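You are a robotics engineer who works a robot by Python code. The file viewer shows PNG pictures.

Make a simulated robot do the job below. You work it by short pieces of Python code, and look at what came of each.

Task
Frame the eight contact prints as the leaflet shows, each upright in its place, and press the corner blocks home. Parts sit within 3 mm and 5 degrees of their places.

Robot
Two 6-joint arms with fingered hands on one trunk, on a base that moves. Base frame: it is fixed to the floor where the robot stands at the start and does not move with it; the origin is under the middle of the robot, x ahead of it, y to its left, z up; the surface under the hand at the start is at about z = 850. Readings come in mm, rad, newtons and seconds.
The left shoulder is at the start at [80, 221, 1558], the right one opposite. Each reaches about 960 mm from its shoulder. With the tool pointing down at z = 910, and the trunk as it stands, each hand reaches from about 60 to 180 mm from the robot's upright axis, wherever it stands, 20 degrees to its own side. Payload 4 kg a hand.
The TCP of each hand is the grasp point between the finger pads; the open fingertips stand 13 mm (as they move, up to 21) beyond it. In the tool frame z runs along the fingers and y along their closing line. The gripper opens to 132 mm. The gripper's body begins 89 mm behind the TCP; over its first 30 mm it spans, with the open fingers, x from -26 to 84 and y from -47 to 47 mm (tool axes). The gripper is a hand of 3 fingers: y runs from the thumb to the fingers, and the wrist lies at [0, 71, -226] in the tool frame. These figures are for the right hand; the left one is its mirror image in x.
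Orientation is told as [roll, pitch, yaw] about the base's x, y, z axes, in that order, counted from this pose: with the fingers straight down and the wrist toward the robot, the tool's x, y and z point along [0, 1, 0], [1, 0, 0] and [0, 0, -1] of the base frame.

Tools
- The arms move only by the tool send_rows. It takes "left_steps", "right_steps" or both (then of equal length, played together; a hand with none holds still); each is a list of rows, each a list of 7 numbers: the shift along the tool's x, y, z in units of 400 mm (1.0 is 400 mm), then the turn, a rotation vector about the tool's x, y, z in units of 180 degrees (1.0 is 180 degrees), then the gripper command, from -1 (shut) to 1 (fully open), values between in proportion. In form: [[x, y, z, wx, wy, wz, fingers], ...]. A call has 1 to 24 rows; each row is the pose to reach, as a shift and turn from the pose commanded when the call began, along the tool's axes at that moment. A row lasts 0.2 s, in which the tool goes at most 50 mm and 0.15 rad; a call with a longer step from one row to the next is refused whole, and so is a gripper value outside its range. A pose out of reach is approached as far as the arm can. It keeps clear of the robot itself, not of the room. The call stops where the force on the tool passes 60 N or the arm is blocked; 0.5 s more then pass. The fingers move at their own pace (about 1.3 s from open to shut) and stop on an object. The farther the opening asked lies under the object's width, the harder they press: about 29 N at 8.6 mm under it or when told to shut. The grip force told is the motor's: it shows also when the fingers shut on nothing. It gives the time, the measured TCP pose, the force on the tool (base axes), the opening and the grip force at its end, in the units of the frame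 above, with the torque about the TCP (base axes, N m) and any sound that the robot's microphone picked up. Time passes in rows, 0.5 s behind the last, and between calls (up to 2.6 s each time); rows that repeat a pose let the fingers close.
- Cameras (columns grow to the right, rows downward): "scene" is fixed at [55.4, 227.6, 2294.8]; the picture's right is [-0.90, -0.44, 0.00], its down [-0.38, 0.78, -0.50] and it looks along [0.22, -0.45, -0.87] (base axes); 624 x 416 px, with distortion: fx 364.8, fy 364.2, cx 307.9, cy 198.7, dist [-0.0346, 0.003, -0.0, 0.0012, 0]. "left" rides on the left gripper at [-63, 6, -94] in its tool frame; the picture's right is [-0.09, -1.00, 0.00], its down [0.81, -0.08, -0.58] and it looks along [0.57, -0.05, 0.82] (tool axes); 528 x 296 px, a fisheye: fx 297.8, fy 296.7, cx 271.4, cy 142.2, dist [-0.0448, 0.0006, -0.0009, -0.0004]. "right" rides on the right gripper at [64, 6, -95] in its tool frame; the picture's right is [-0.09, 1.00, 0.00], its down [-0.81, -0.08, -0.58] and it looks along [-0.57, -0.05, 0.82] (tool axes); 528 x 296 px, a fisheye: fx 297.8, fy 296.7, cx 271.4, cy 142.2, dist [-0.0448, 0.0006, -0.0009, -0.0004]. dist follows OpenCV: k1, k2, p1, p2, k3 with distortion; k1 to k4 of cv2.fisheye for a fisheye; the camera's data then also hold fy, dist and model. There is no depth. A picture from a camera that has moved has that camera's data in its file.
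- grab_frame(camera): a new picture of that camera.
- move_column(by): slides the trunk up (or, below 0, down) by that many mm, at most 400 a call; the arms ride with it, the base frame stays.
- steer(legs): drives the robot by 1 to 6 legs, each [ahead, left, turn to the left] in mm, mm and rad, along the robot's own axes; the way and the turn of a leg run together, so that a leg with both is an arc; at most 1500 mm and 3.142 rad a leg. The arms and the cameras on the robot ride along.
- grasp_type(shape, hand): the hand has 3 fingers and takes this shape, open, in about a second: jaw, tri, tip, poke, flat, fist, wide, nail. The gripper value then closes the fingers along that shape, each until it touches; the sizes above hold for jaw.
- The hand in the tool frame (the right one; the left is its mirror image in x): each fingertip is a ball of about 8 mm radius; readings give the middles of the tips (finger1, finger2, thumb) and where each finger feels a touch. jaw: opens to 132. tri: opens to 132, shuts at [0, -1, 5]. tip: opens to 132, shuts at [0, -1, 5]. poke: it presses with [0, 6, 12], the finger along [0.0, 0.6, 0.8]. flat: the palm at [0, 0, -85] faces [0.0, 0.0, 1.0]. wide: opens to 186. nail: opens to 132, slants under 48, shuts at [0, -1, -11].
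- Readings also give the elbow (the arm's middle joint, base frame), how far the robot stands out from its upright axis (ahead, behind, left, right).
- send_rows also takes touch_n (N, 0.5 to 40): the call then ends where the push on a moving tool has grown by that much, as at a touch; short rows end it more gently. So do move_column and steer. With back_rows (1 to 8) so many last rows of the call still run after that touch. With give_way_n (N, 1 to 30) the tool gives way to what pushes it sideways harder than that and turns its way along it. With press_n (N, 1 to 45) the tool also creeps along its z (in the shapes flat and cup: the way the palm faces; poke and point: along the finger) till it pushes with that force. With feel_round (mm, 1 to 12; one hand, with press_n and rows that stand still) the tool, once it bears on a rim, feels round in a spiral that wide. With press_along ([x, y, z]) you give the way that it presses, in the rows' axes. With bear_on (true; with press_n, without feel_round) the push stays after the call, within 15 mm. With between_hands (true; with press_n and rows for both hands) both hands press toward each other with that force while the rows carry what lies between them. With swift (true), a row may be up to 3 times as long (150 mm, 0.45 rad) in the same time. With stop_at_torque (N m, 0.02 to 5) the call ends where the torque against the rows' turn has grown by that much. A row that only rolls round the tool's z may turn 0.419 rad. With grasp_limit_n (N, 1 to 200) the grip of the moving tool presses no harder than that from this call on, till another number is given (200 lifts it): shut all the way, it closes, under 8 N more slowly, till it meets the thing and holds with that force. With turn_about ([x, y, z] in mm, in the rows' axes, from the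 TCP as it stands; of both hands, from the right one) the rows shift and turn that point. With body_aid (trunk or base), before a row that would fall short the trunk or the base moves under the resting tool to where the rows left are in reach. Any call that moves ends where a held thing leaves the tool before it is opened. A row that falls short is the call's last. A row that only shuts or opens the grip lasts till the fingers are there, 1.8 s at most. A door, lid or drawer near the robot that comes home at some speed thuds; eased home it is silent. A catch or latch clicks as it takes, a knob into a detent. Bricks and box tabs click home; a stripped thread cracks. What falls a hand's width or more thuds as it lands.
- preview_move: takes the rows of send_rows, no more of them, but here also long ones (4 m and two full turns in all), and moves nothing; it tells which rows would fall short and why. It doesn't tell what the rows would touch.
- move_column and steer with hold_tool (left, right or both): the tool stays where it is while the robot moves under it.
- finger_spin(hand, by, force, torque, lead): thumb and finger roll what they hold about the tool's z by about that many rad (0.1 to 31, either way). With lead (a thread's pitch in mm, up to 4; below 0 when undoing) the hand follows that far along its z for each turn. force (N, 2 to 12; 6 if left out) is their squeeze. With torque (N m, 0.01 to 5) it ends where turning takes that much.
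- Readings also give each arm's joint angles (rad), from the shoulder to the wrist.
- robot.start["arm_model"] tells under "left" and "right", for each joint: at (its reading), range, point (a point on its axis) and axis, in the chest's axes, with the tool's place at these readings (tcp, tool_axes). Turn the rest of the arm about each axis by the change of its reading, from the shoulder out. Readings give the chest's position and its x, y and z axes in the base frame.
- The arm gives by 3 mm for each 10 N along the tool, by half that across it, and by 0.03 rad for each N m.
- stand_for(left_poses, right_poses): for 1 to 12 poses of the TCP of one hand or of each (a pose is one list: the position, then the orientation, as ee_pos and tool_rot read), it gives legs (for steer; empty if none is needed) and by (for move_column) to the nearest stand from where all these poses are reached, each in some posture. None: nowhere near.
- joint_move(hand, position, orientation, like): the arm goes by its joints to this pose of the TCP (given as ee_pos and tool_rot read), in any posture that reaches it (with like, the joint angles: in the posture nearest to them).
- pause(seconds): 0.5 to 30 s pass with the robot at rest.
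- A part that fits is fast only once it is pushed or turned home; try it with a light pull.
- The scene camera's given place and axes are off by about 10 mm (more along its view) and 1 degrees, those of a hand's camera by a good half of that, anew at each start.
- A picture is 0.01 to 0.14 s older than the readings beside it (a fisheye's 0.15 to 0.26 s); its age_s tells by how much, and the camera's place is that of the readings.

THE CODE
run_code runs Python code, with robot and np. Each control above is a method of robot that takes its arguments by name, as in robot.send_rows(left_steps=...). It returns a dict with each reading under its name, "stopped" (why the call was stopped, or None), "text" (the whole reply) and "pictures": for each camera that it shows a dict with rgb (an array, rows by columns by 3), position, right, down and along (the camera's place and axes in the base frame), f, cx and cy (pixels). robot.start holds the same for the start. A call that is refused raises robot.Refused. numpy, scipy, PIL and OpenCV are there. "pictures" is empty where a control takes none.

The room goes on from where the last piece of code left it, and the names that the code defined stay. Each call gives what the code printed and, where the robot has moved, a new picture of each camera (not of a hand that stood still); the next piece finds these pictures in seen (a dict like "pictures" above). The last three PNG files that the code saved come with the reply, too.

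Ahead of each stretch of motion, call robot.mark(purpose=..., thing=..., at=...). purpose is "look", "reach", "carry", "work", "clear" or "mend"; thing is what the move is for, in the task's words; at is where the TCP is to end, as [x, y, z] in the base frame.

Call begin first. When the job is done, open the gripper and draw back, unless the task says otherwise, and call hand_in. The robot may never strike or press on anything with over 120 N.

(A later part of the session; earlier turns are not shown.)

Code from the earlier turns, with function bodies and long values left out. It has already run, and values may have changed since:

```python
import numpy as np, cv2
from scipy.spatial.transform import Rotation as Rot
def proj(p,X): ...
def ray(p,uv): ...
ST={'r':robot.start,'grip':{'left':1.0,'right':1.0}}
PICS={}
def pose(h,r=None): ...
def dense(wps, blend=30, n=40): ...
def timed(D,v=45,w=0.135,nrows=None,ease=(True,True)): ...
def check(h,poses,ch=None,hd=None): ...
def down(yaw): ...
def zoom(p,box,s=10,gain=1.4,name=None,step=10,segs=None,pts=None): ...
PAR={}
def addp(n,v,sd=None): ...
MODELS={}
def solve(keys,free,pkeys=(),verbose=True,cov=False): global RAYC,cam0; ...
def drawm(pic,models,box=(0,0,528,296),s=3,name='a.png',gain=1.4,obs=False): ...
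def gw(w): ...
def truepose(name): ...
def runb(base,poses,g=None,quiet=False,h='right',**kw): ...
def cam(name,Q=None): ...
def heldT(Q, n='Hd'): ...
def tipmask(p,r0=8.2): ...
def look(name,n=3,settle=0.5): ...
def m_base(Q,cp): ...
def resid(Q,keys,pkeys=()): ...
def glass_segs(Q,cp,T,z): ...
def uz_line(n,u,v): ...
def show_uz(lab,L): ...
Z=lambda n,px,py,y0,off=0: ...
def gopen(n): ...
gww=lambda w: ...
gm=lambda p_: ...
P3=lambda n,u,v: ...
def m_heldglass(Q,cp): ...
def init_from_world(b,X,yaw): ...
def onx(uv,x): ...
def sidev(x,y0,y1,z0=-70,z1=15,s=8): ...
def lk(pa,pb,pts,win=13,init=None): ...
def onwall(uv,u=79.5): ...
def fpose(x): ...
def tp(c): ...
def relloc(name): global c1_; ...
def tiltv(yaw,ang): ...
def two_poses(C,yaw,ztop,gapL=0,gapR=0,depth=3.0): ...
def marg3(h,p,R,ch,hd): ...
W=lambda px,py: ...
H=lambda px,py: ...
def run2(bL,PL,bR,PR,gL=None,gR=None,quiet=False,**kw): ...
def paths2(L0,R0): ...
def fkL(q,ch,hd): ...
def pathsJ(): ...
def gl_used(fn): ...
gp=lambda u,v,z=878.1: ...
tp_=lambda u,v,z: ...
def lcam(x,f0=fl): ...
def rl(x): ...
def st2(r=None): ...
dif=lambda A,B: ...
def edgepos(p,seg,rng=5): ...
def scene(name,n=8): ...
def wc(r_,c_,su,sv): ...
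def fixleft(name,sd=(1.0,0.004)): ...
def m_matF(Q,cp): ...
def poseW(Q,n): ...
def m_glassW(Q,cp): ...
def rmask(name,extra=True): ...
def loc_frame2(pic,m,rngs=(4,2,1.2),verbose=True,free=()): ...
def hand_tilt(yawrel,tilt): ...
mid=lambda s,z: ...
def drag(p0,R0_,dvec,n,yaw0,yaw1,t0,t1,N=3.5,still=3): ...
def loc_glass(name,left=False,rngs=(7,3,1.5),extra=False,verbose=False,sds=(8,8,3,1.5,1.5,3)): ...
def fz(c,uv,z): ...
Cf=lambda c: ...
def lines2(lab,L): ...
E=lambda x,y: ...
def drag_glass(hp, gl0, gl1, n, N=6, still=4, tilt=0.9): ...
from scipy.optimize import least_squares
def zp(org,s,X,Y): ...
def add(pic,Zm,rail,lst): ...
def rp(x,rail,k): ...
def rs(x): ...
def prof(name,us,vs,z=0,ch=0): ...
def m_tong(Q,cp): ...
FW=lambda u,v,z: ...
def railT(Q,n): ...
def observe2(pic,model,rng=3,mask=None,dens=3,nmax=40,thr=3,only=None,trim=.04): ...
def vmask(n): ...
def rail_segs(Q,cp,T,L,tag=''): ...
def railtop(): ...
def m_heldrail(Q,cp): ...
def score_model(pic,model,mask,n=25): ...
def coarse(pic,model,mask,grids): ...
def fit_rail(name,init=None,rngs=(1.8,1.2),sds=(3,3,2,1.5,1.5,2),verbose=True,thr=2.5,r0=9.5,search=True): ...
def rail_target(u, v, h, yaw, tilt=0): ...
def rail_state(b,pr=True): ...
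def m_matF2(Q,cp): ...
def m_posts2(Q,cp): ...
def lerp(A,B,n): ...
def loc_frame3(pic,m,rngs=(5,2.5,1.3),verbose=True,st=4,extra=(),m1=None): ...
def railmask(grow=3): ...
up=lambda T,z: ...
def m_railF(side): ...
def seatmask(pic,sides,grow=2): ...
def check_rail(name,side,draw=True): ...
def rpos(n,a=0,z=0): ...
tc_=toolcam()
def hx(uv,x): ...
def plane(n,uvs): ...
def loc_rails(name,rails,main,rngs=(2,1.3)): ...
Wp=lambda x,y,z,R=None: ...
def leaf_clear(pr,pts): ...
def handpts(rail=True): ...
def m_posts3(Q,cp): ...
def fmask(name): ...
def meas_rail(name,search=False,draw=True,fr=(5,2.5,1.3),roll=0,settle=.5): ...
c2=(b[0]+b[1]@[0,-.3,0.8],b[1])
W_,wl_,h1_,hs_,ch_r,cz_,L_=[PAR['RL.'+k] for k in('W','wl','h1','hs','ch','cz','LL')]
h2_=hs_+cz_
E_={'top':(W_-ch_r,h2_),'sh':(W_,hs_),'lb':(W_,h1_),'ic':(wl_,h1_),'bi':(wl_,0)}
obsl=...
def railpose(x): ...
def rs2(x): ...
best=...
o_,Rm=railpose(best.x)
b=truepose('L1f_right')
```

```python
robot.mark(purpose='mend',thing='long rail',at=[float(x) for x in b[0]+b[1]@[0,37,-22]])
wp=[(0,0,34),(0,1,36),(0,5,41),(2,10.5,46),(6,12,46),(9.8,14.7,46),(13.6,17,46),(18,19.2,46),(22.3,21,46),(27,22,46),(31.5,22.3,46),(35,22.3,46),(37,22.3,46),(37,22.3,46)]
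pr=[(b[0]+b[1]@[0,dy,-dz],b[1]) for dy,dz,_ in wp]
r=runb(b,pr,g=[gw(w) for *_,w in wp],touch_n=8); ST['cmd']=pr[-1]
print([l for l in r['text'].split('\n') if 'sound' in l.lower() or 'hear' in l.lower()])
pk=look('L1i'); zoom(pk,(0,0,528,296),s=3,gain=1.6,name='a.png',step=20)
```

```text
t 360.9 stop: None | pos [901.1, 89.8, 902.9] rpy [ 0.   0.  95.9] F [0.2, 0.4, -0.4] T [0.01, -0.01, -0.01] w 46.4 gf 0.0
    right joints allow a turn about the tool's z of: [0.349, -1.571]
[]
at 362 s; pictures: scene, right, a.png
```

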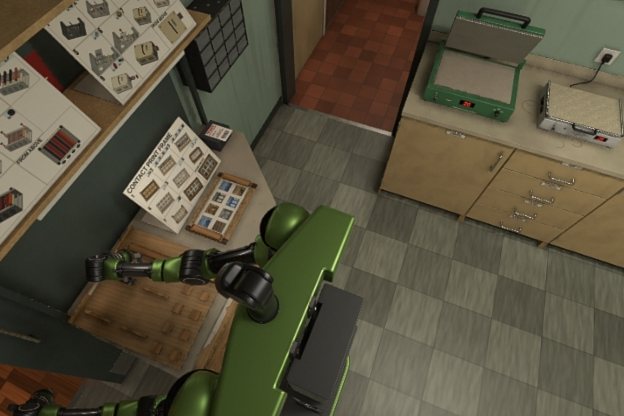

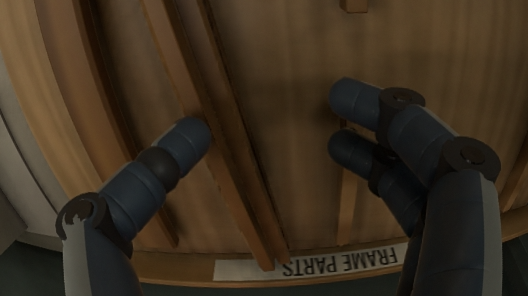

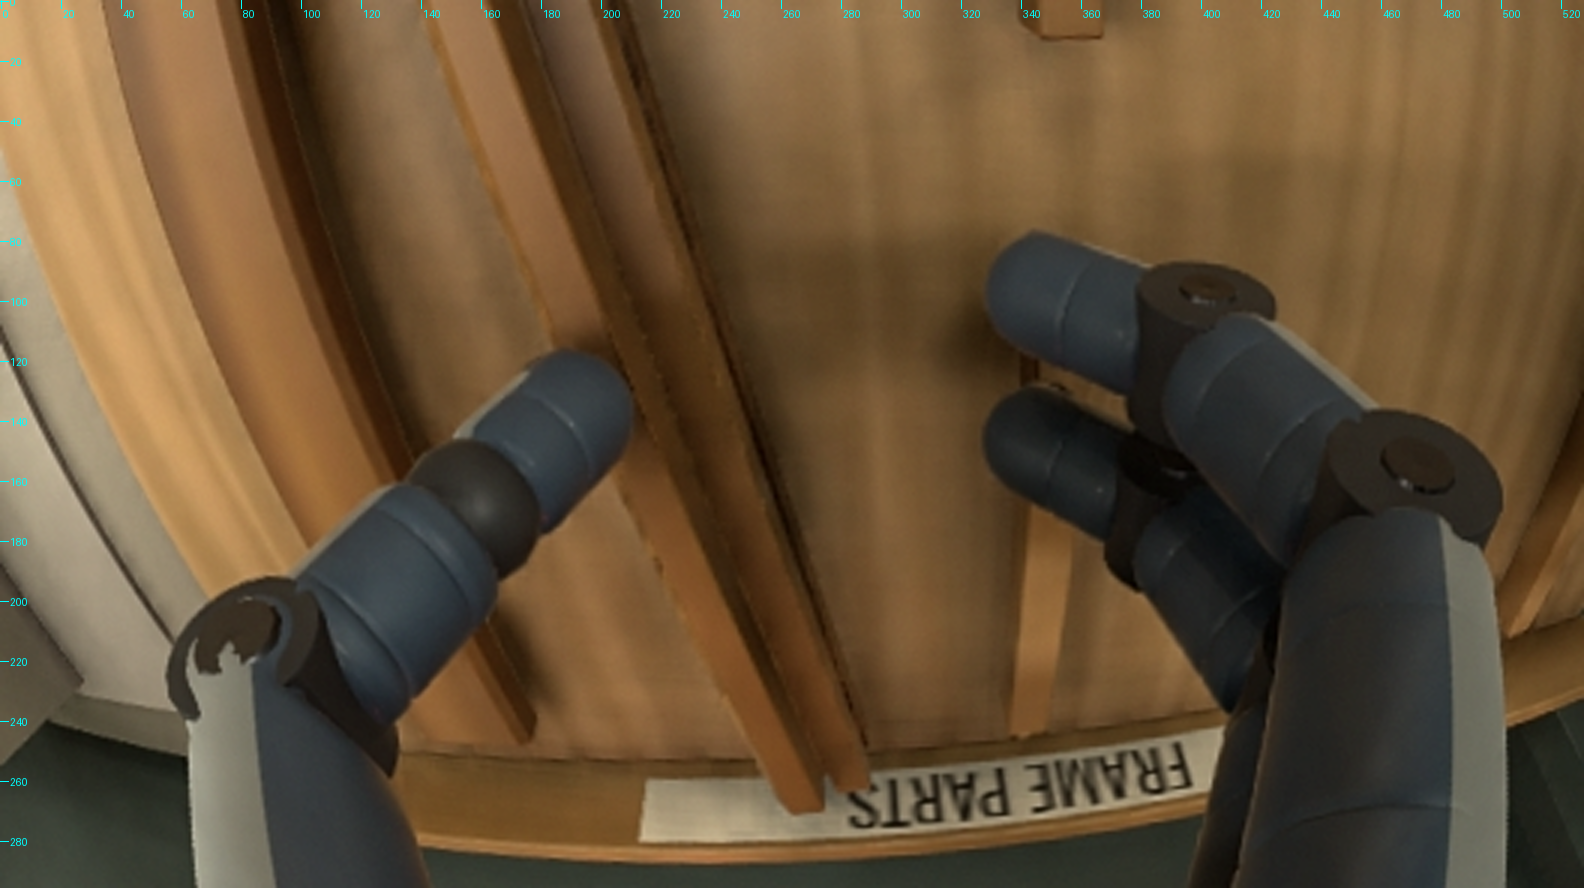

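```python
zoom(pk,(130,0,250,70),s=11,gain=1.7,name='a.png',step=10)
zoom(pk,(220,200,310,285),s=11,gain=1.7,name='b.png',step=10)
SEC={'bo':(-W_,0),'so':(-W_,hs_),'to':(-W_+ch_r,h2_),'top':(W_-ch_r,h2_),'sh':(W_,hs_),'lb':(W_,h1_),'ic':(wl_,h1_),'bi':(wl_,0)}
def fit_side(obsl,ptsl,x0,prior=None):
    def rs2(x):
        o_,Rm=railpose(x); out=[]
        for k,u,v in obsl:
            w,z=SEC[k]; A,B=o_+Rm@[-100,w,z-h2_],o_+Rm@[100,w,z-h2_]; n=np.cross(A-tc_['position'],B-tc_['position']); d=ray(tc_,np.array([[u,v]],float))[0]
            out.append(n@d/np.linalg.norm(n)/np.linalg.norm(d)*298)
        for a,k,u,v in ptsl:
            w,z=SEC[k]; out+=list(proj(tc_,o_+Rm@[a,w,z-h2_])-[u,v])
        if prior: out+=[(x[i]-v)/sd for i,v,sd in prior]
        return np.array(out)
    s_=least_squares(rs2,x0); print(s_.x.round(1),s_.fun.round(1)); o_,Rm=railpose(s_.x)
    for k,(w,z) in SEC.items(): print(k,[(o_+Rm@[a,w,z-h2_]).round(1).tolist() for a in(-130,s_.x[0],130)])
    return s_.x
Lu2=L_-PAR['RL.ten']
xs=fit_side([('sh',143.5,0),('lb',164,0),('ic',175,0),('bi',196,0),('lb',197,100),('bi',235,100)],[(Lu2,'sh',263,270.5),(Lu2,'lb',274,269.5),(L_,'ic',279,263.5),(L_,'bi',289.5,262.5)],[7,-35,28,90,0,-187])
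b=truepose('L1i_right'); print(b[0][2]-862.6)
```

```text
[  10.3  -35.7   26.7   97.     0.4 -187.8] [-2.1 -0.2  1.8  1.1  3.  -4.3 -1.2 -1.   0.7 -0.1  0.3  0.1  0.8  0.8]
bo [[141.9, -32.6, 40.7], [2.9, -13.5, 39.6], [-115.7, 2.8, 38.7]]
so [[139.5, -49.5, 42.8], [0.5, -30.4, 41.7], [-118.0, -14.1, 40.8]]
to [[139.2, -51.9, 40.4], [0.2, -32.8, 39.3], [-118.3, -16.4, 38.4]]
top [[139.0, -55.0, 15.1], [-0.0, -35.9, 14.0], [-118.6, -19.6, 13.0]]
sh [[139.3, -53.3, 12.2], [0.2, -34.2, 11.1], [-118.3, -17.8, 10.2]]
lb [[140.5, -44.4, 11.1], [1.5, -25.2, 10.0], [-117.1, -8.9, 9.1]]
ic [[140.6, -43.1, 21.4], [1.6, -23.9, 20.3], [-117.0, -7.6, 19.4]]
bi [[141.7, -35.1, 20.4], [2.7, -16.0, 19.3], [-115.9, 0.3, 18.4]]
41.168119609860696
at 362 s; pictures: a.png, b.png
```

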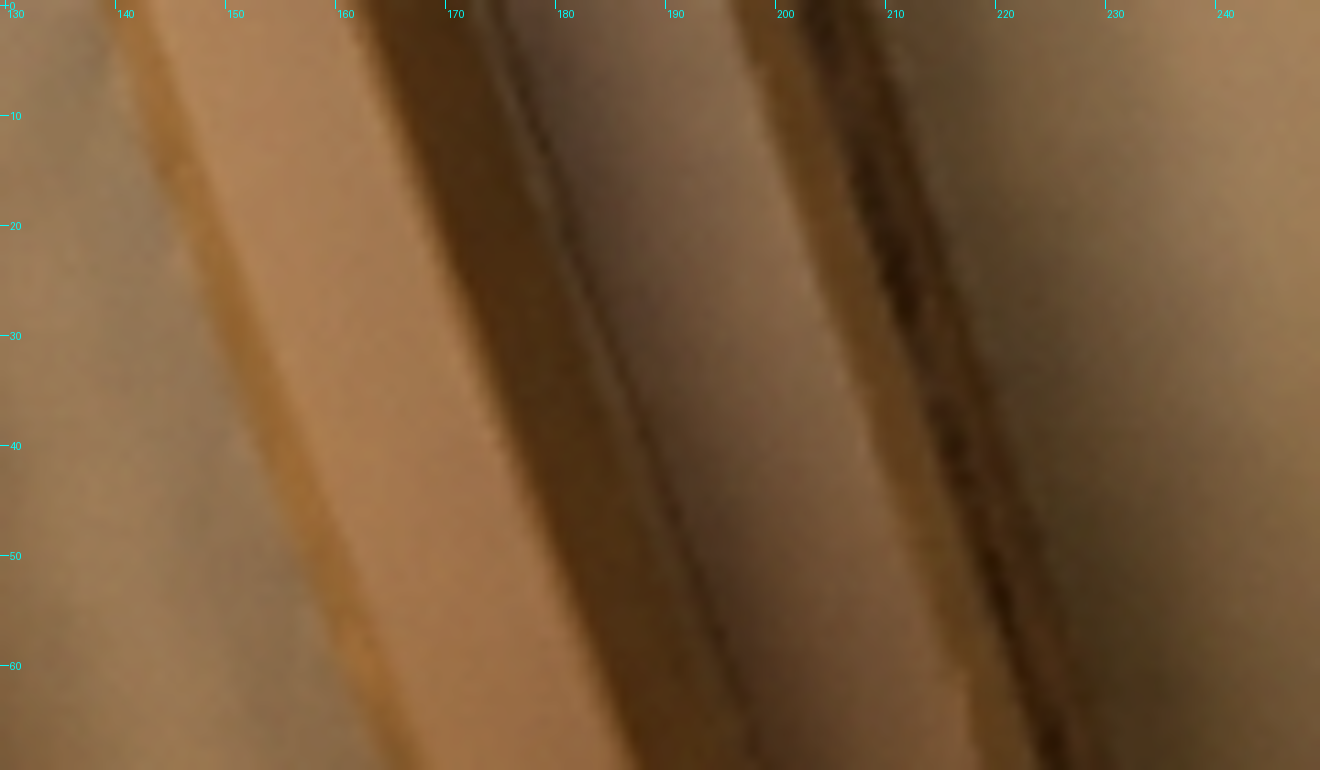

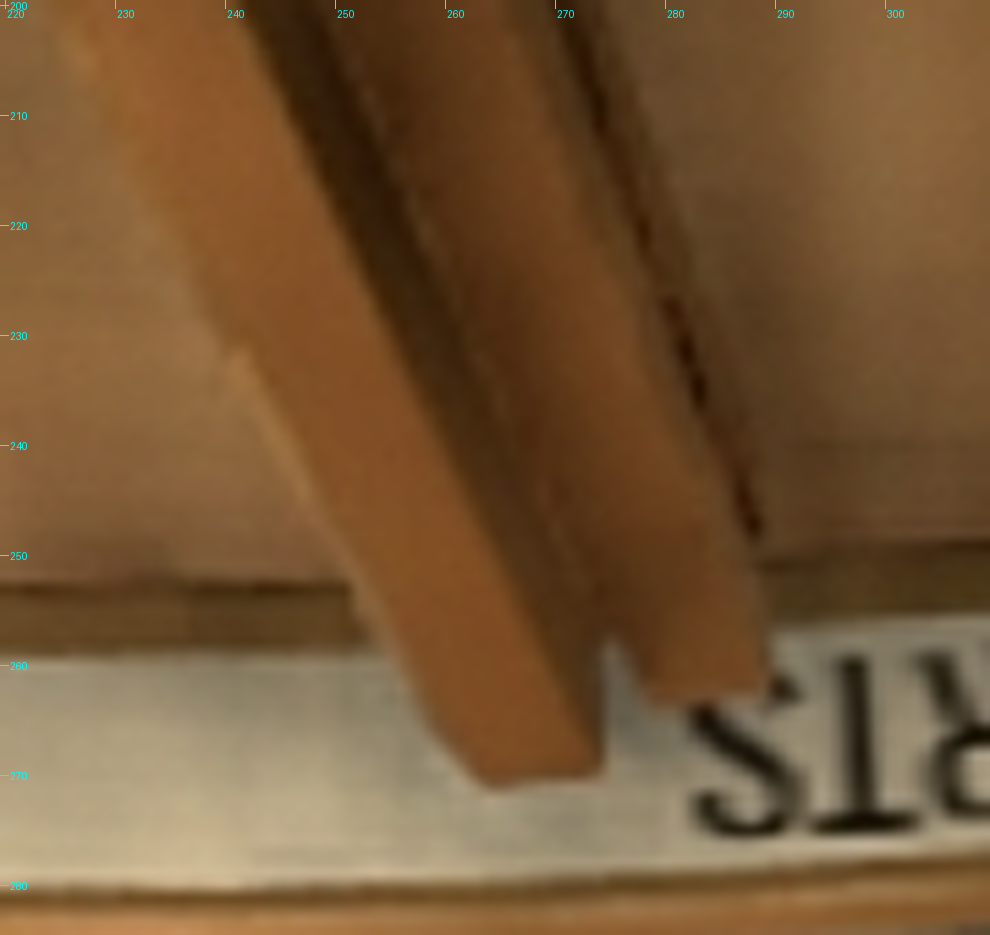

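```python
def hz(uv,z):
    d=ray(tc_,np.array([uv],float))[0]; return (tc_['position']+d*(z-tc_['position'][2])/d[2]).round(1)
zoom(pk,(320,100,380,260),s=7,gain=1.7,name='a.png',step=10)
zoom(pk,(0,0,200,260),s=4,gain=1.7,name='b.png',step=20)
for nm,uv,z in (('batten far top L',(338,245),27),('R',(349,245),27),('mid L',(342,170),27),('mid R',(356,170),27),('near end',(341,118),42),('batten2',(347,12),27),('b2 R',(367,12),27),('b2 base',(340,7),42),('L2 lip shoulder',(72,0),24),('',(130,158),24),('',(176,247),24)): print(nm,hz(uv,z))
xs=fit_side([('sh',143.3,0),('lb',162.5,0),('ic',174,0),('bi',196,0),('lb',186,60),('sh',163.5,60),('bi',214,60),('lb',242,200),('bi',265,200),('bo',208.5,0),('bo',228,60),('bo',274,200)],[(Lu2,'sh',263,270.7),(Lu2,'lb',274,269.7),(L_,'ic',278.5,263.7),(L_,'bi',289.5,262.3)],[7,-35,28,90,0,-187],prior=[(3,90,.3),(4,0,.3)])
print(ST['r']['right_fingertips'],ST['r'].get('right_touch'))
```

```text
batten far top L [-118.3   36.8   27. ]
R [-120.1   45.2   27. ]
mid L [-45.   34.7  27. ]
mid R [-46.   42.8  27. ]
near end [-20.8  36.2  42. ]
batten2 [39.9 35.7 27. ]
b2 R [39.8 44.4 27. ]
b2 base [39.6 36.  42. ]
L2 lip shoulder [ 68.4 -84.   24. ]
 [-23.  -80.7  24. ]
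 [-107.1  -80.7   24. ]
[   5.4  -37.3   27.4   90.2    0.1 -187.7] [-2.   2.2  0.7 -0.6  0.  -0.4  1.   0.9 -0.1 -0.5 -1.  -0.3 -0.4  0.1  1.3 -0.3 -0.4  0.1 -0.7  0.1  0.6  0.2]
bo [[136.8, -35.6, 42.9], [2.6, -17.5, 42.8], [-120.9, -0.8, 42.6]]
so [[134.5, -52.6, 42.9], [0.3, -34.5, 42.8], [-123.2, -17.8, 42.7]]
to [[134.2, -54.7, 40.3], [0.0, -36.6, 40.2], [-123.4, -19.9, 40.1]]
top [[134.2, -54.8, 14.7], [0.1, -36.7, 14.6], [-123.4, -20.0, 14.5]]
sh [[134.5, -52.7, 12.1], [0.3, -34.6, 12.0], [-123.2, -17.9, 11.9]]
lb [[135.7, -43.7, 12.1], [1.6, -25.6, 11.9], [-121.9, -8.9, 11.8]]
ic [[135.7, -43.7, 22.5], [1.5, -25.6, 22.4], [-121.9, -8.9, 22.2]]
bi [[136.8, -35.6, 22.5], [2.6, -17.5, 22.3], [-120.9, -0.9, 22.2]]
[[11.9, 31.2, 4.0], [-12.2, 31.0, 5.0], [-0.2, -32.1, 4.1]] [None, None, [4.4, -35.3, 14.6]]
at 362 s; pictures: a.png, b.png
```

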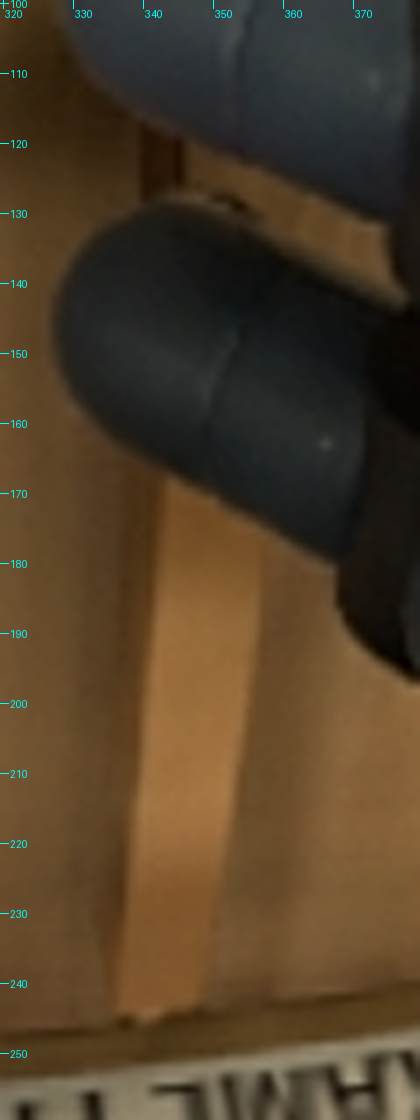

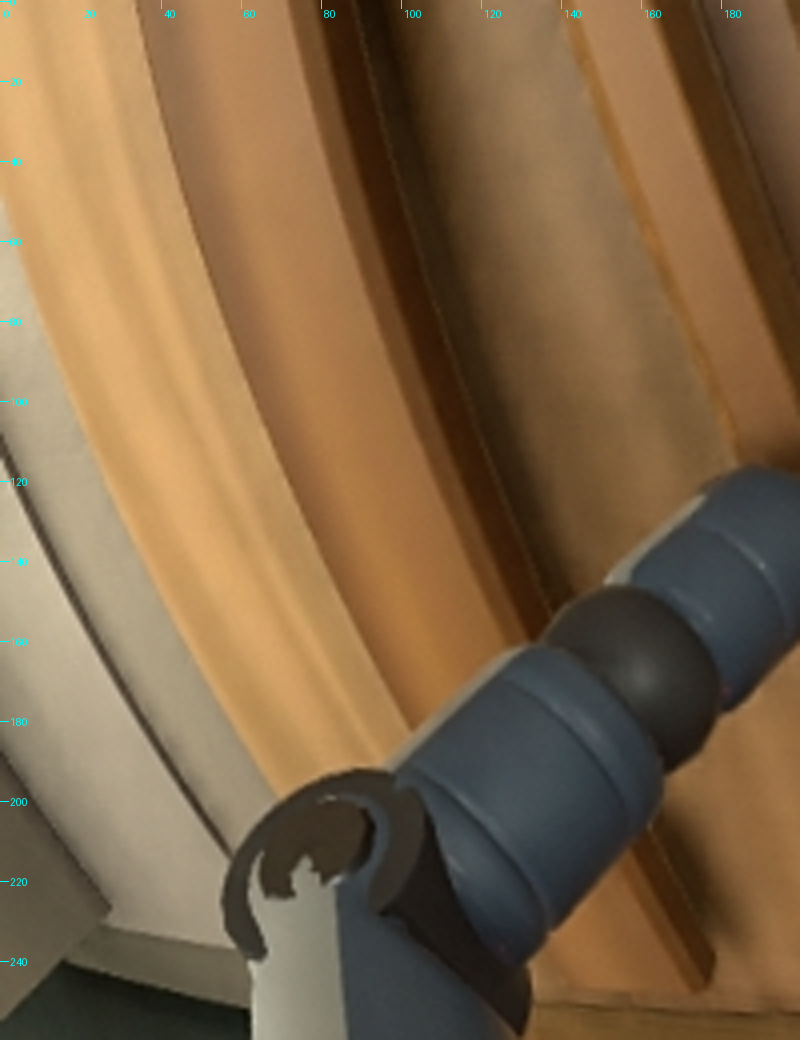

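```python
P0=b[0]+b[1]@[5,-17.8,42.8]; Rr_=down(95.9+7.7); e_=Rr_[:,1]; print(P0,e_)
ballT=lambda y,h,yf=26.:(P0+e_*y+np.array([0,0,h])-Rr_@[0,yf,4.8],Rr_)
robot.mark(purpose='mend',thing='long rail',at=[float(x) for x in ballT(0,28)[0]])
D=dense([b,up(b,3),ballT(4,40),ballT(0.8,33)],4); pr=timed(D,v=14,w=.06); print(len(pr),check('right',pr)[0].min())
r=runb(b,pr+[pr[-1]],g=gw(36)); ST['cmd']=pr[-1]
pk=look('L1j'); b=truepose('L1j_right'); print(ST['r']['right_fingertips'])
o_,Rm=railpose(xs); bi=truepose('L1i_right'); Wd=lambda a,k:bi[0]+bi[1]@(o_+Rm@[a,SEC[k][0],SEC[k][1]-h2_])
segs=[(Wd(-128,k),Wd(128,k)) for k in('sh','lb','ic','bi')]
zoom(cam('L1j_right'),(130,0,430,296),s=4,gain=1.7,name='a.png',step=20,segs=segs)
print((b[1].T@(Wd(0,'bi')-b[0])).round(1))
```

```text
[897.54  72.58 860.96] [-0.24  0.97  0.  ]
6 0.1809162583697952
t 363.2 stop: None | pos [903.2, 47.9, 898.6] rpy [  0.3   0.1 103.3] F [0.2, -0.3, -0.2] T [-0.01, -0.04, -0.01] w 35.6 gf 0.0
    right joints allow a turn about the tool's z of: [0.698, -1.396]
[[11.8, 26.1, 5.4], [-11.9, 26.1, 4.4], [-0.7, -27.3, 4.6]]
[ 2.7 24.6 17. ]
at 364 s; pictures: scene, right, a.png
```

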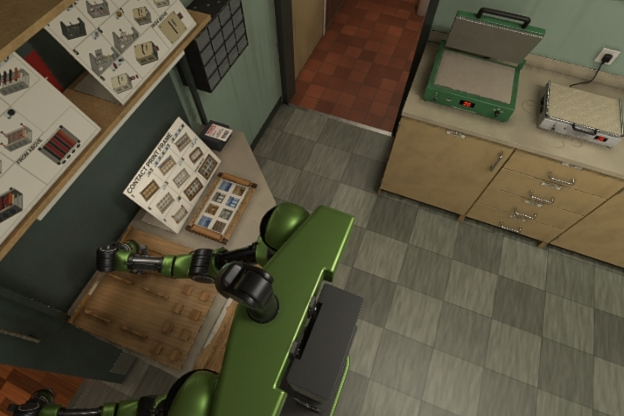

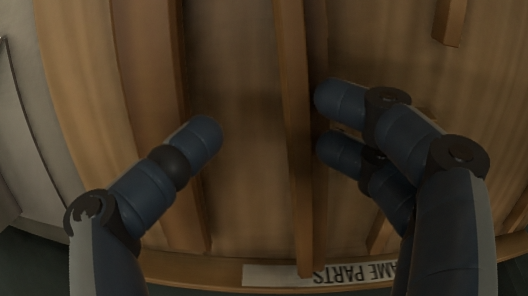

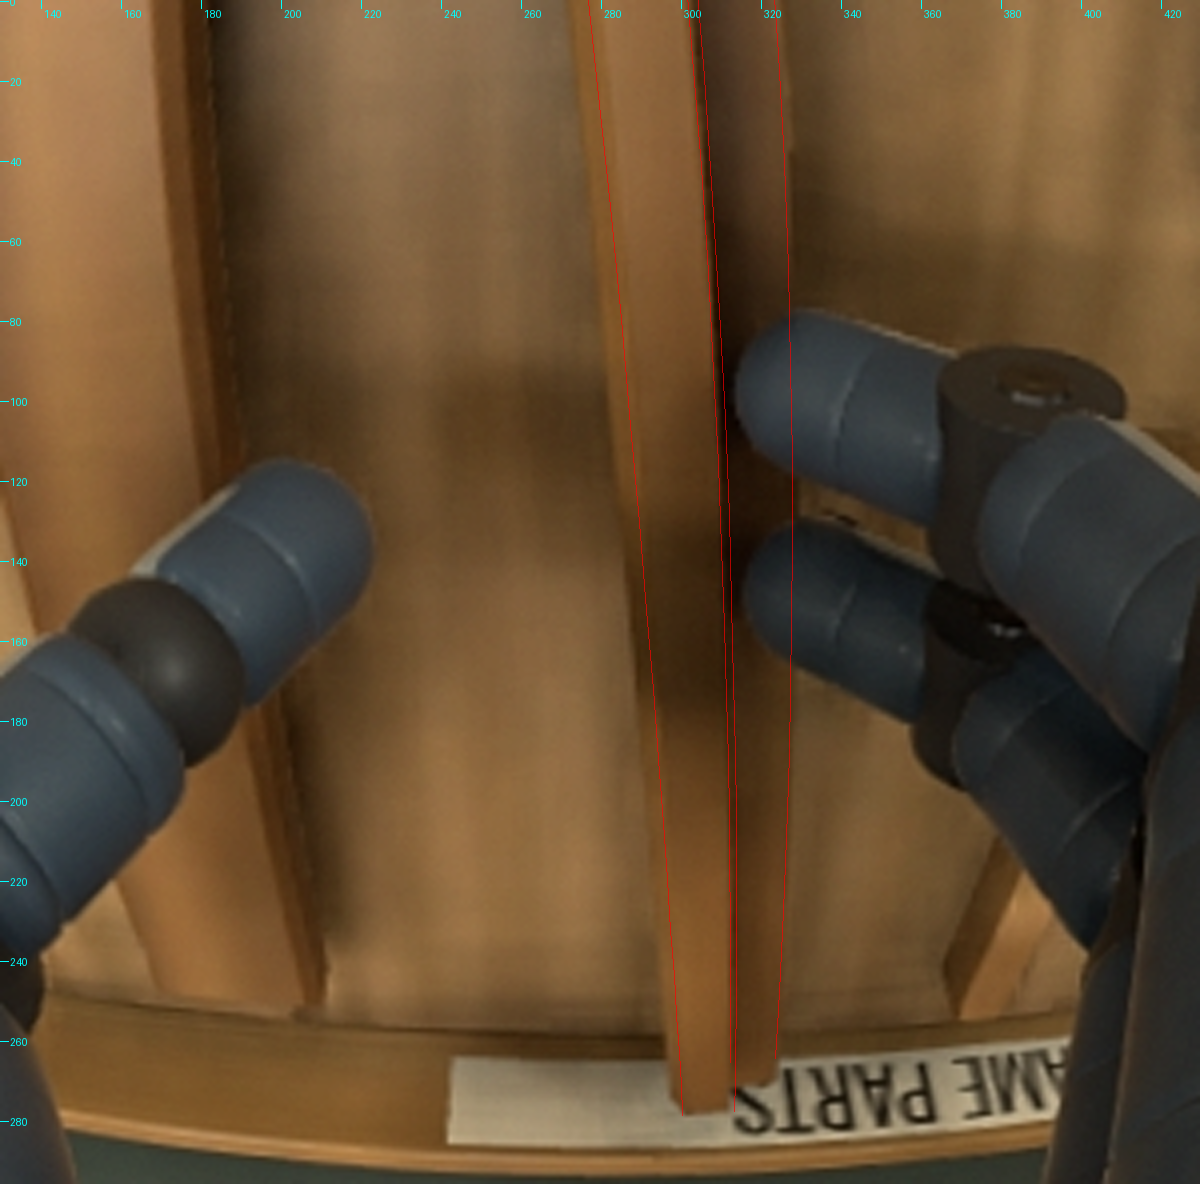

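```python
pr=[(b[0]+b[1]@[0,-1.3,z],b[1]) for z in (1.5,3,4,5,6,7,7)]
r=runb(b,pr,touch_n=2.5)
p1=pose('right'); print('height of ball',p1[0][2]-4.8-861.0, r['stopped'])
F_=ST['r']['right_contact_force'][2]
assert r['stopped'] or F_>1.5
b1=(p1[0],b[1]); r0_=27.6
ths=np.radians([6,13,20,27,34,41,47,52,55,55])
pr=[(b1[0]+e_*((r0_-.8*t)*np.sin(t))+np.array([0,0,(r0_-.8*t)*np.cos(t)-r0_-(0.5 if F_<2 else 0)]),b[1]) for t in ths]
r=runb(b1,pr); ST['cmd']=pr[-1]
pk=look('L1k',settle=0); zoom(pk,(100,0,430,296),s=4,gain=1.7,name='a.png',step=20)
```

```text
t 365.4 stop: stopped in row 6 (right hand): the force on the tool changed by as much as was asked; the commanded pose now lies on the row's line, as far along as the tool got | pos [904.1, 44.3, 894.2] rpy [  0.3   0.  103.3] F [0.3, 0.2, 1.2] T [0.02, -0.01, -0.03] w 36.1 gf 0.0
    right_touch: [[8.7, 22.9, 11.8], [-13.1, 23.6, 10.3], -]
    right joints allow a turn about the tool's z of: [0.698, -1.396]
    stopped in row 6 (right hand): the force on the tool changed by as much as was asked; the commanded pose now lies on the row's line, as far along as the tool got
height of ball 28.40000000000009 stopped in row 6 (right hand): the force on the tool changed by as much as was asked; the commanded pose now lies on the row's line, as far along as the tool got
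t 367.5 stop: None | pos [898.5, 67.4, 882.9] rpy [  0.3   0.1 103.3] F [-0.1, -0.2, 1.1] T [-0.01, 0.04, -0.03] w 36.0 gf 0.0
    right joints allow a turn about the tool's z of: [0.524, -1.396]
at 368 s; pictures: scene, right, a.png
```

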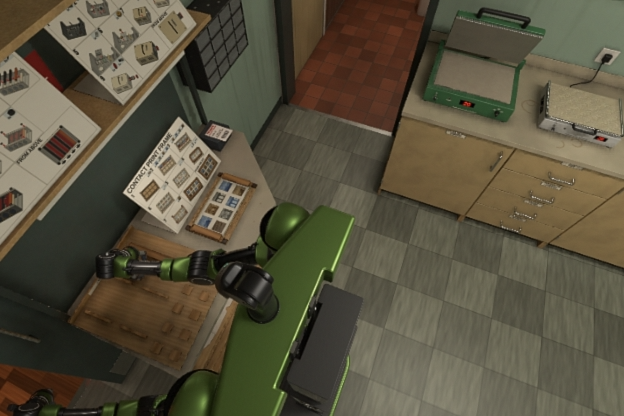

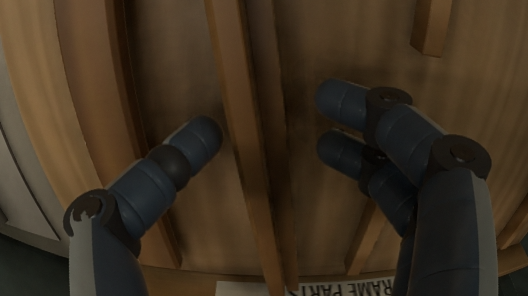

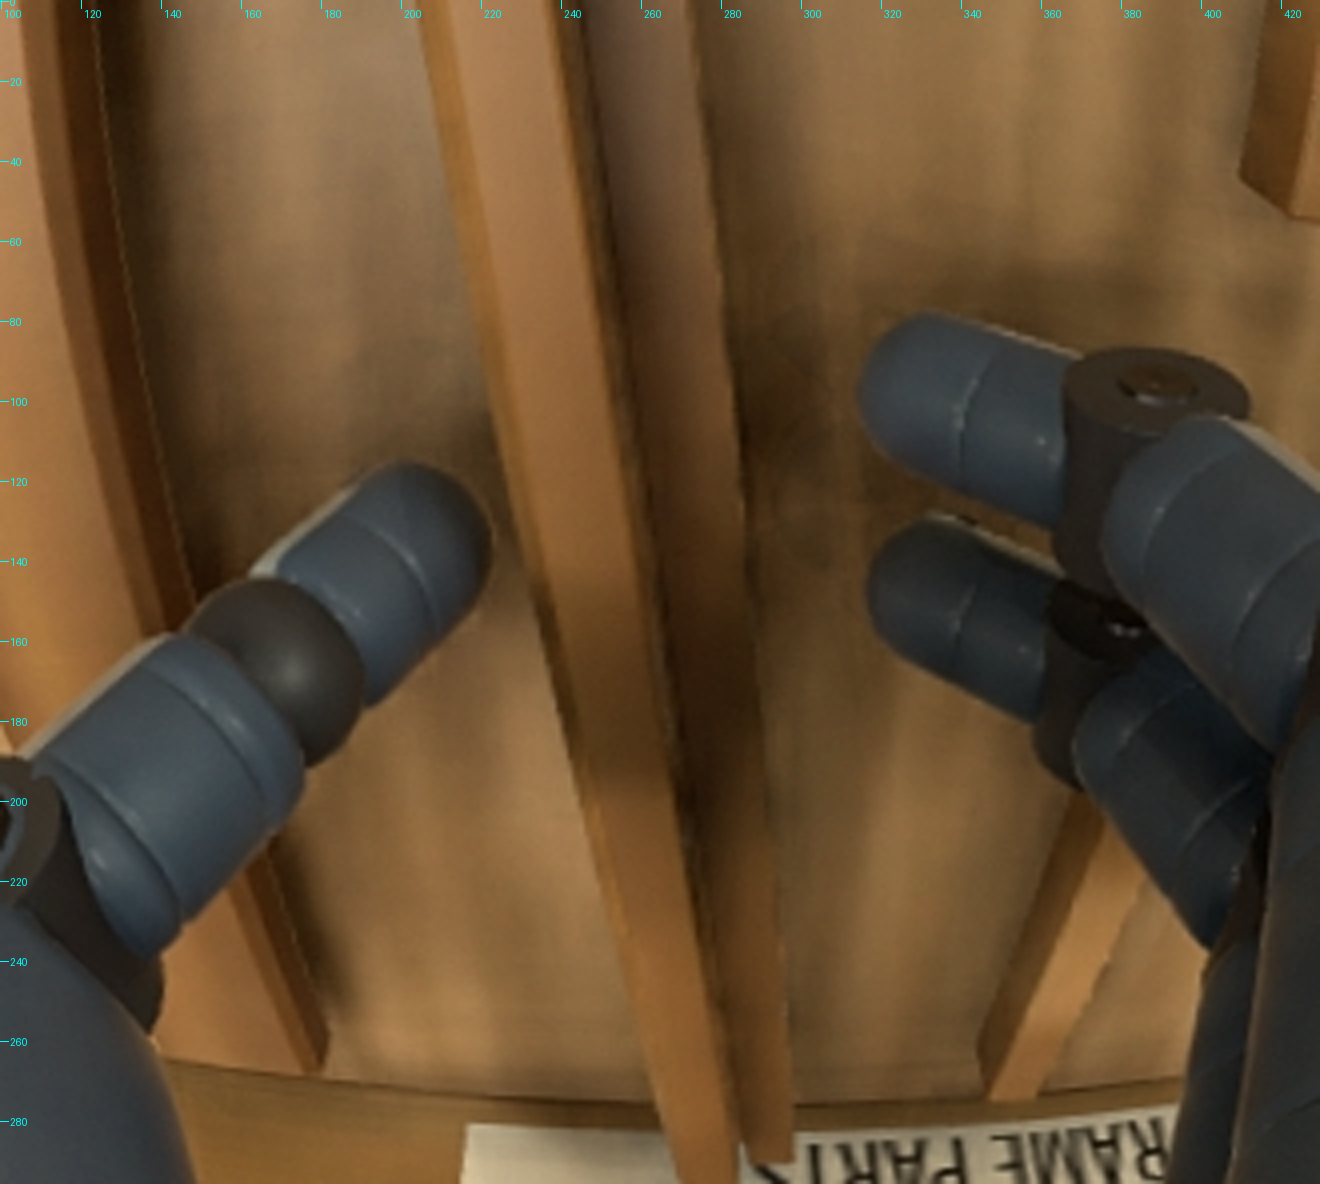

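```python
def side_segs(Q,cp):
    o_,Rm=heldT(Q); T=lambda a,k:o_+Rm@np.array([a,SEC[k][0],SEC[k][1]-h2_]); ey=np.array([0,1.,0]); o={}
    for k,pol in (('top',0),('lb',-1),('bi',0)): o[k]=(T(-120,k),T(125,k),ey,pol)
    return o
MODELS['side']=side_segs
def fit_sidem(name,init):
    PICS[name+'_tool']=dict(PICS[name+'_right']); m=tipmask(PICS[name+'_tool'],9.5); pic=name+'_tool'
    for k,v,sd in zip('xyzpqa',init,(.1,3,.7,.5,.2,2)): addp('Hd.'+k,v,sd)
    coarse(pic,'side',m,{'Hd.y':np.arange(-3,3.1,.4),'Hd.a':np.arange(-1.5,1.6,.3)})
    for rng in (2,1.3): observe2(pic,'side',rng,mask=m,thr=3,dens=3,nmax=80); solve([(pic,'side')],['Hd.*'],verbose=rng<2)
    o_,Rm=heldT(PAR); bi_=o_+Rm@[0,wl_,-h2_]; print('bi',bi_.round(1)); return bi_
b=truepose('L1k_right')
bi_=fit_sidem('L1k',[3,-16,b[0][2]-861-15.4,90,0,-180.3])
drawm('L1k_tool',['side'],box=(130,0,430,296),s=3,name='b.png',gain=1.7)
assert abs(bi_[1]-3)<3.5
dy=bi_[1]-25.7; dz=bi_[2]-4.8-8
Tt=lambda y,z:(b[0]+b[1]@[0,y,z],b[1])
D=dense([b,Tt(-2,dz-2),Tt(dy+2,dz-5),Tt(dy+.2,dz-1)],4); pr=timed(D,v=8,w=.06)
r=runb(b,pr+[pr[-1]]); ST['cmd']=pr[-1]
pk=look('L1l',settle=0); b=truepose('L1l_right'); bi_=fit_sidem('L1l',[3,6.3,b[0][2]-861-15.4,90,0,PAR['Hd.a']])
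drawm('L1l_tool',['side'],box=(230,40,400,200),s=6,name='a.png',gain=1.9)
```

```text
cost 53.6 L1/side:83,0.58
Hd.x=3.00(0.10) Hd.y=-13.72(0.06) Hd.z=6.54(0.29) Hd.p=90.57(0.26) Hd.q=-0.16(0.19) Hd.a=-179.30(0.04)
bi [2.8 5.5 1.3]
t 369.2 stop: None | pos [903.9, 48.4, 894.6] rpy [  0.3   0.1 103.3] F [-0.4, 0.2, -1.1] T [-0.04, -0.02, 0.03] w 36.0 gf 0.1
    right joints allow a turn about the tool's z of: [0.698, -1.396]
cost 65.2 L1/side:77,0.39
Hd.x=3.00(0.10) Hd.y=3.50(0.13) Hd.z=22.89(0.56) Hd.p=90.70(0.50) Hd.q=-0.27(0.19) Hd.a=-180.18(0.03)
bi [ 3.  22.7 17.7]
at 369 s; pictures: scene, right, b.png, a.png
```

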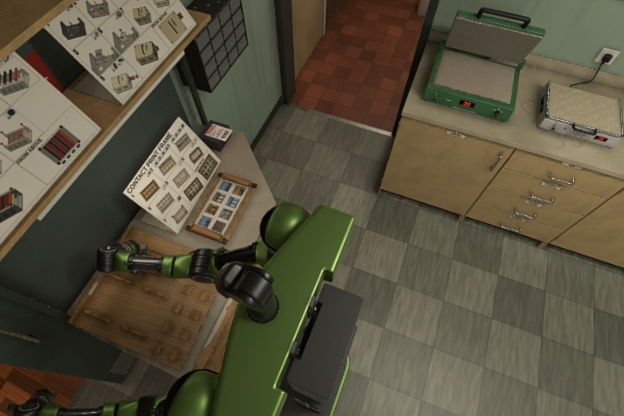

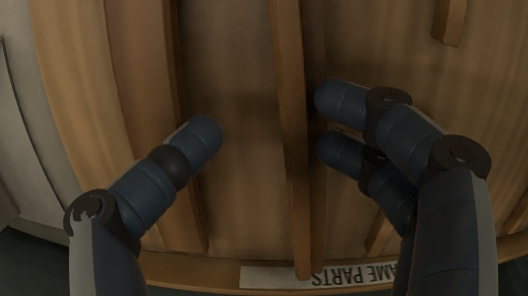

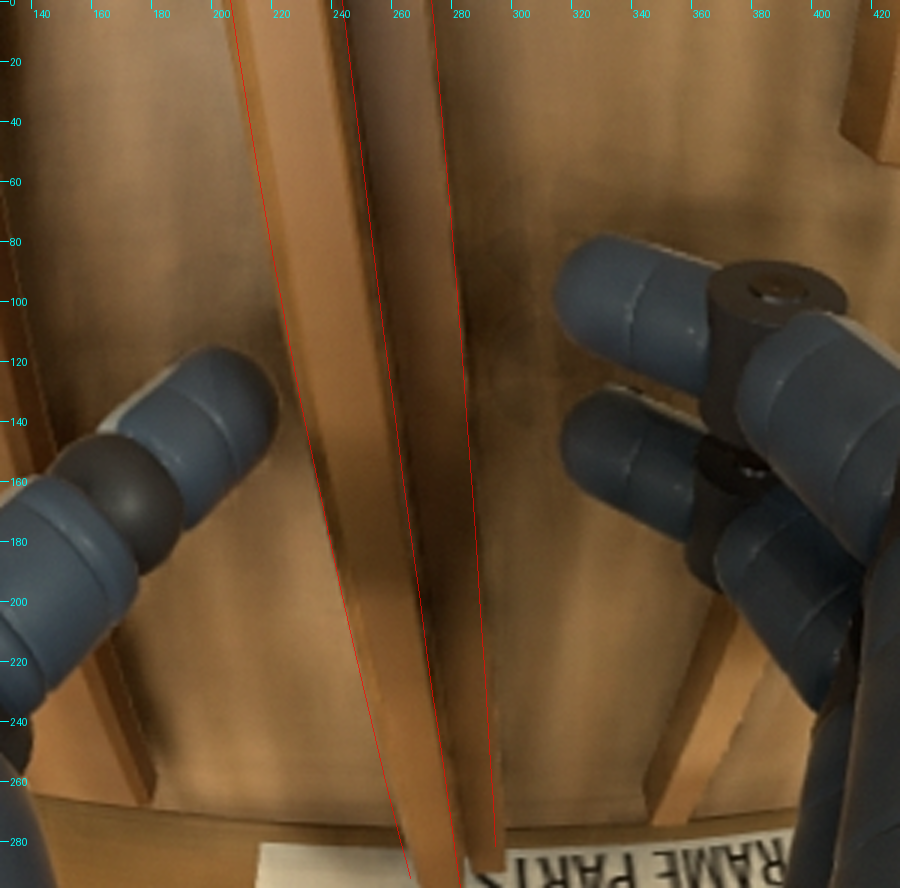

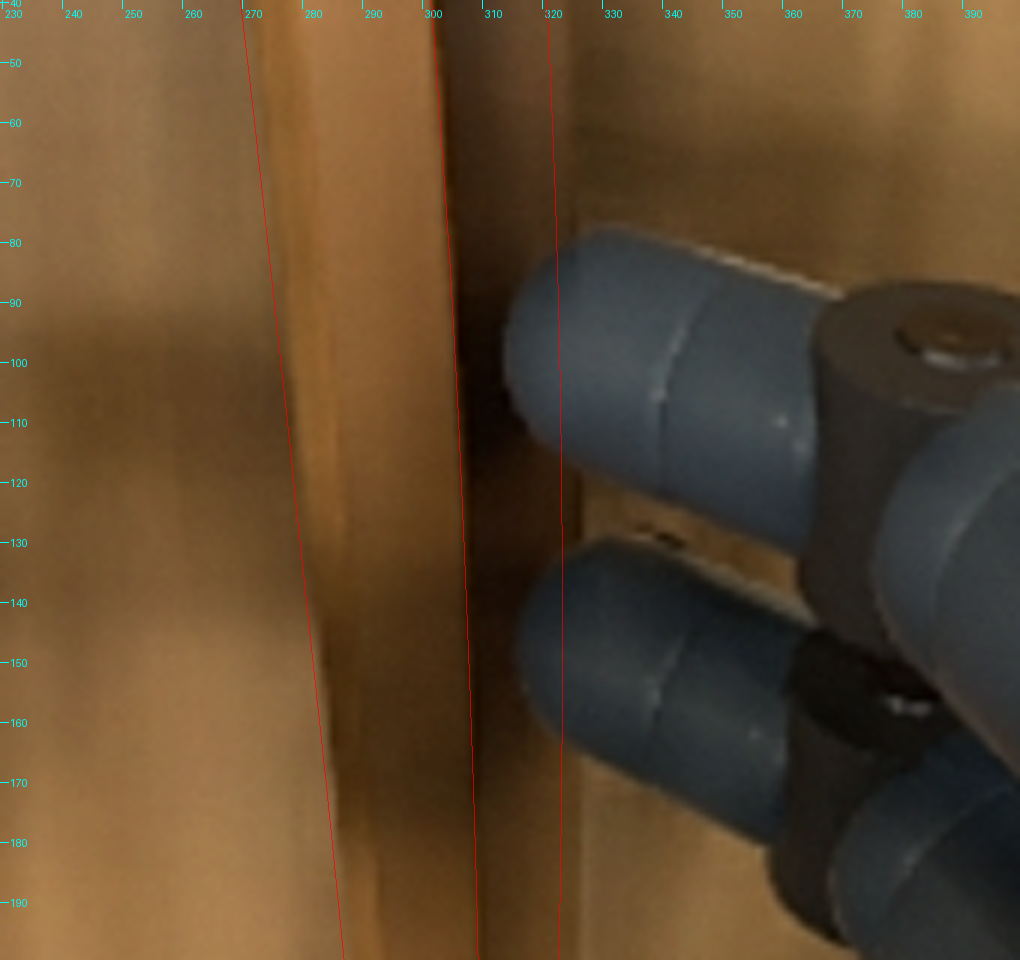

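```python
Tt=lambda y,z:(b[0]+b[1]@[0,y,z],b[1])
r=runb(b,[Tt(-1.5,-1),Tt(-3.2,-1),Tt(-3.2,-.5),Tt(-3.2,0)],quiet=True); c=Tt(-3.2,0)
r=runb(c,[c]*5,press_n=4)
pk=look('L1m',settle=0); zoom(pk,(230,40,400,200),s=6,gain=1.9,name='a.png')
```

```text
t 371.7 stop: None | pos [903.7, 46.6, 893.7] rpy [  0.1   0.  103.4] F [-0.7, 1.6, 3.9] T [0.1, 0.0, -0.01] w 36.8 gf 0.1
    right_touch: [[11.0, 22.8, 10.6], [-11.8, 25.5, 13.1], -]
    right joints allow a turn about the tool's z of: [0.698, -1.396]
at 372 s; pictures: scene, right, a.png
```

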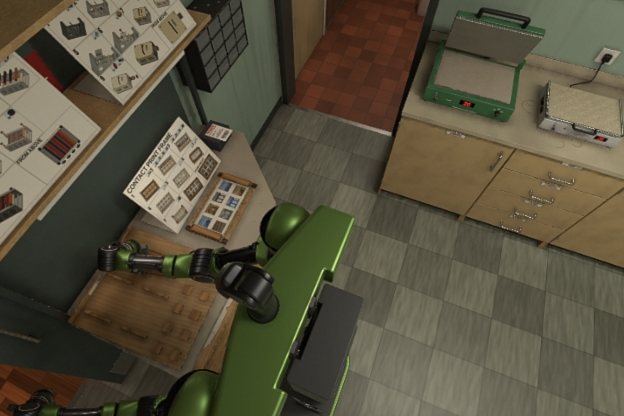

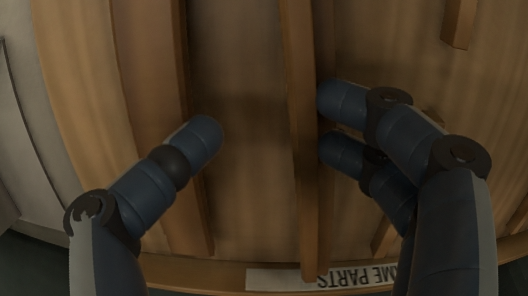

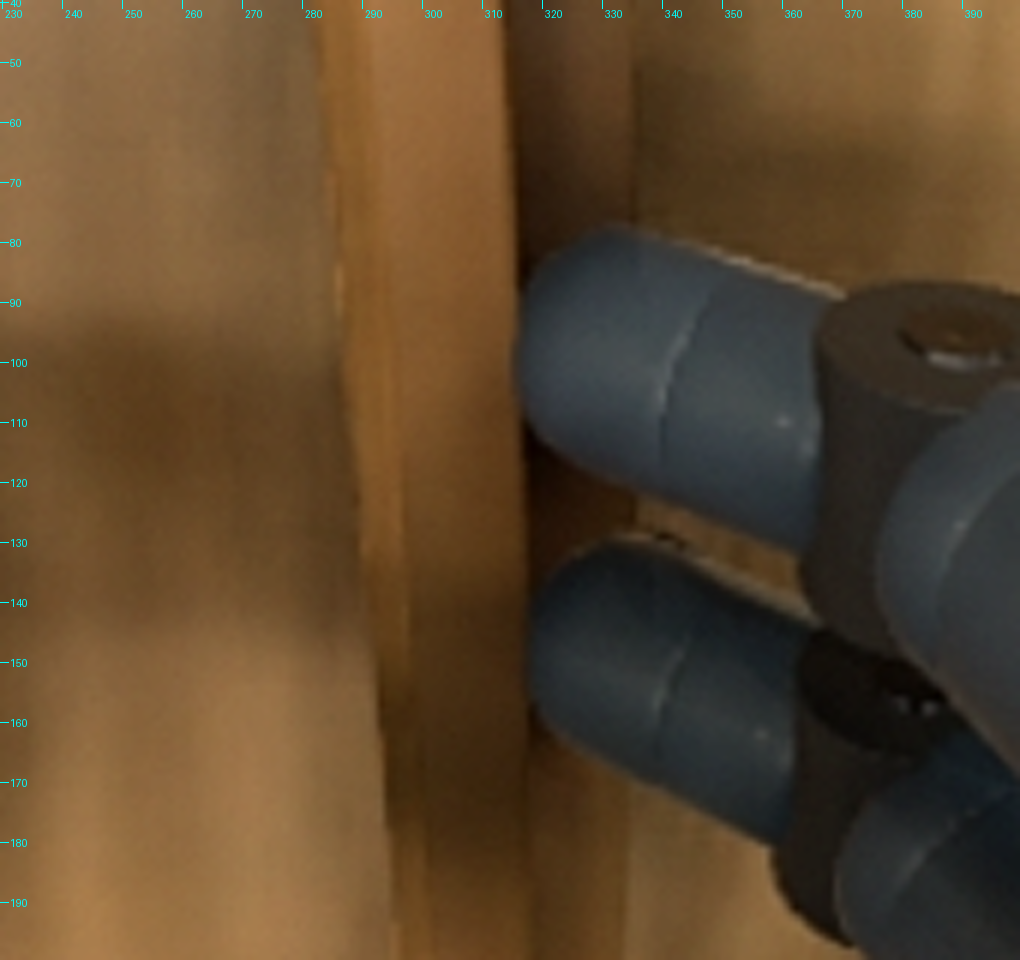

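```python
b=truepose('L1m_right'); Tt=lambda y,z:(b[0]+b[1]@[0,y,z],b[1])
ys=[1.5,3.5,6,8.5,11,13.5,16,18,19.5,20.5,21,21]
pr=[Tt(y,28-np.sqrt(28**2-y*y)) for y in ys]
r=runb(b,pr,press_n=4)
pk=look('L1n',settle=0); zoom(pk,(100,0,430,296),s=4,gain=1.7,name='a.png',step=20)
```

```text
t 374.5 stop: None | pos [899.4, 66.2, 878.9] rpy [  0.3   0.1 103.4] F [0.1, 0.7, 0.0] T [0.01, -0.01, -0.02] w 37.0 gf 0.0
    right joints allow a turn about the tool's z of: [0.524, -1.396]
at 375 s; pictures: scene, right, a.png
```

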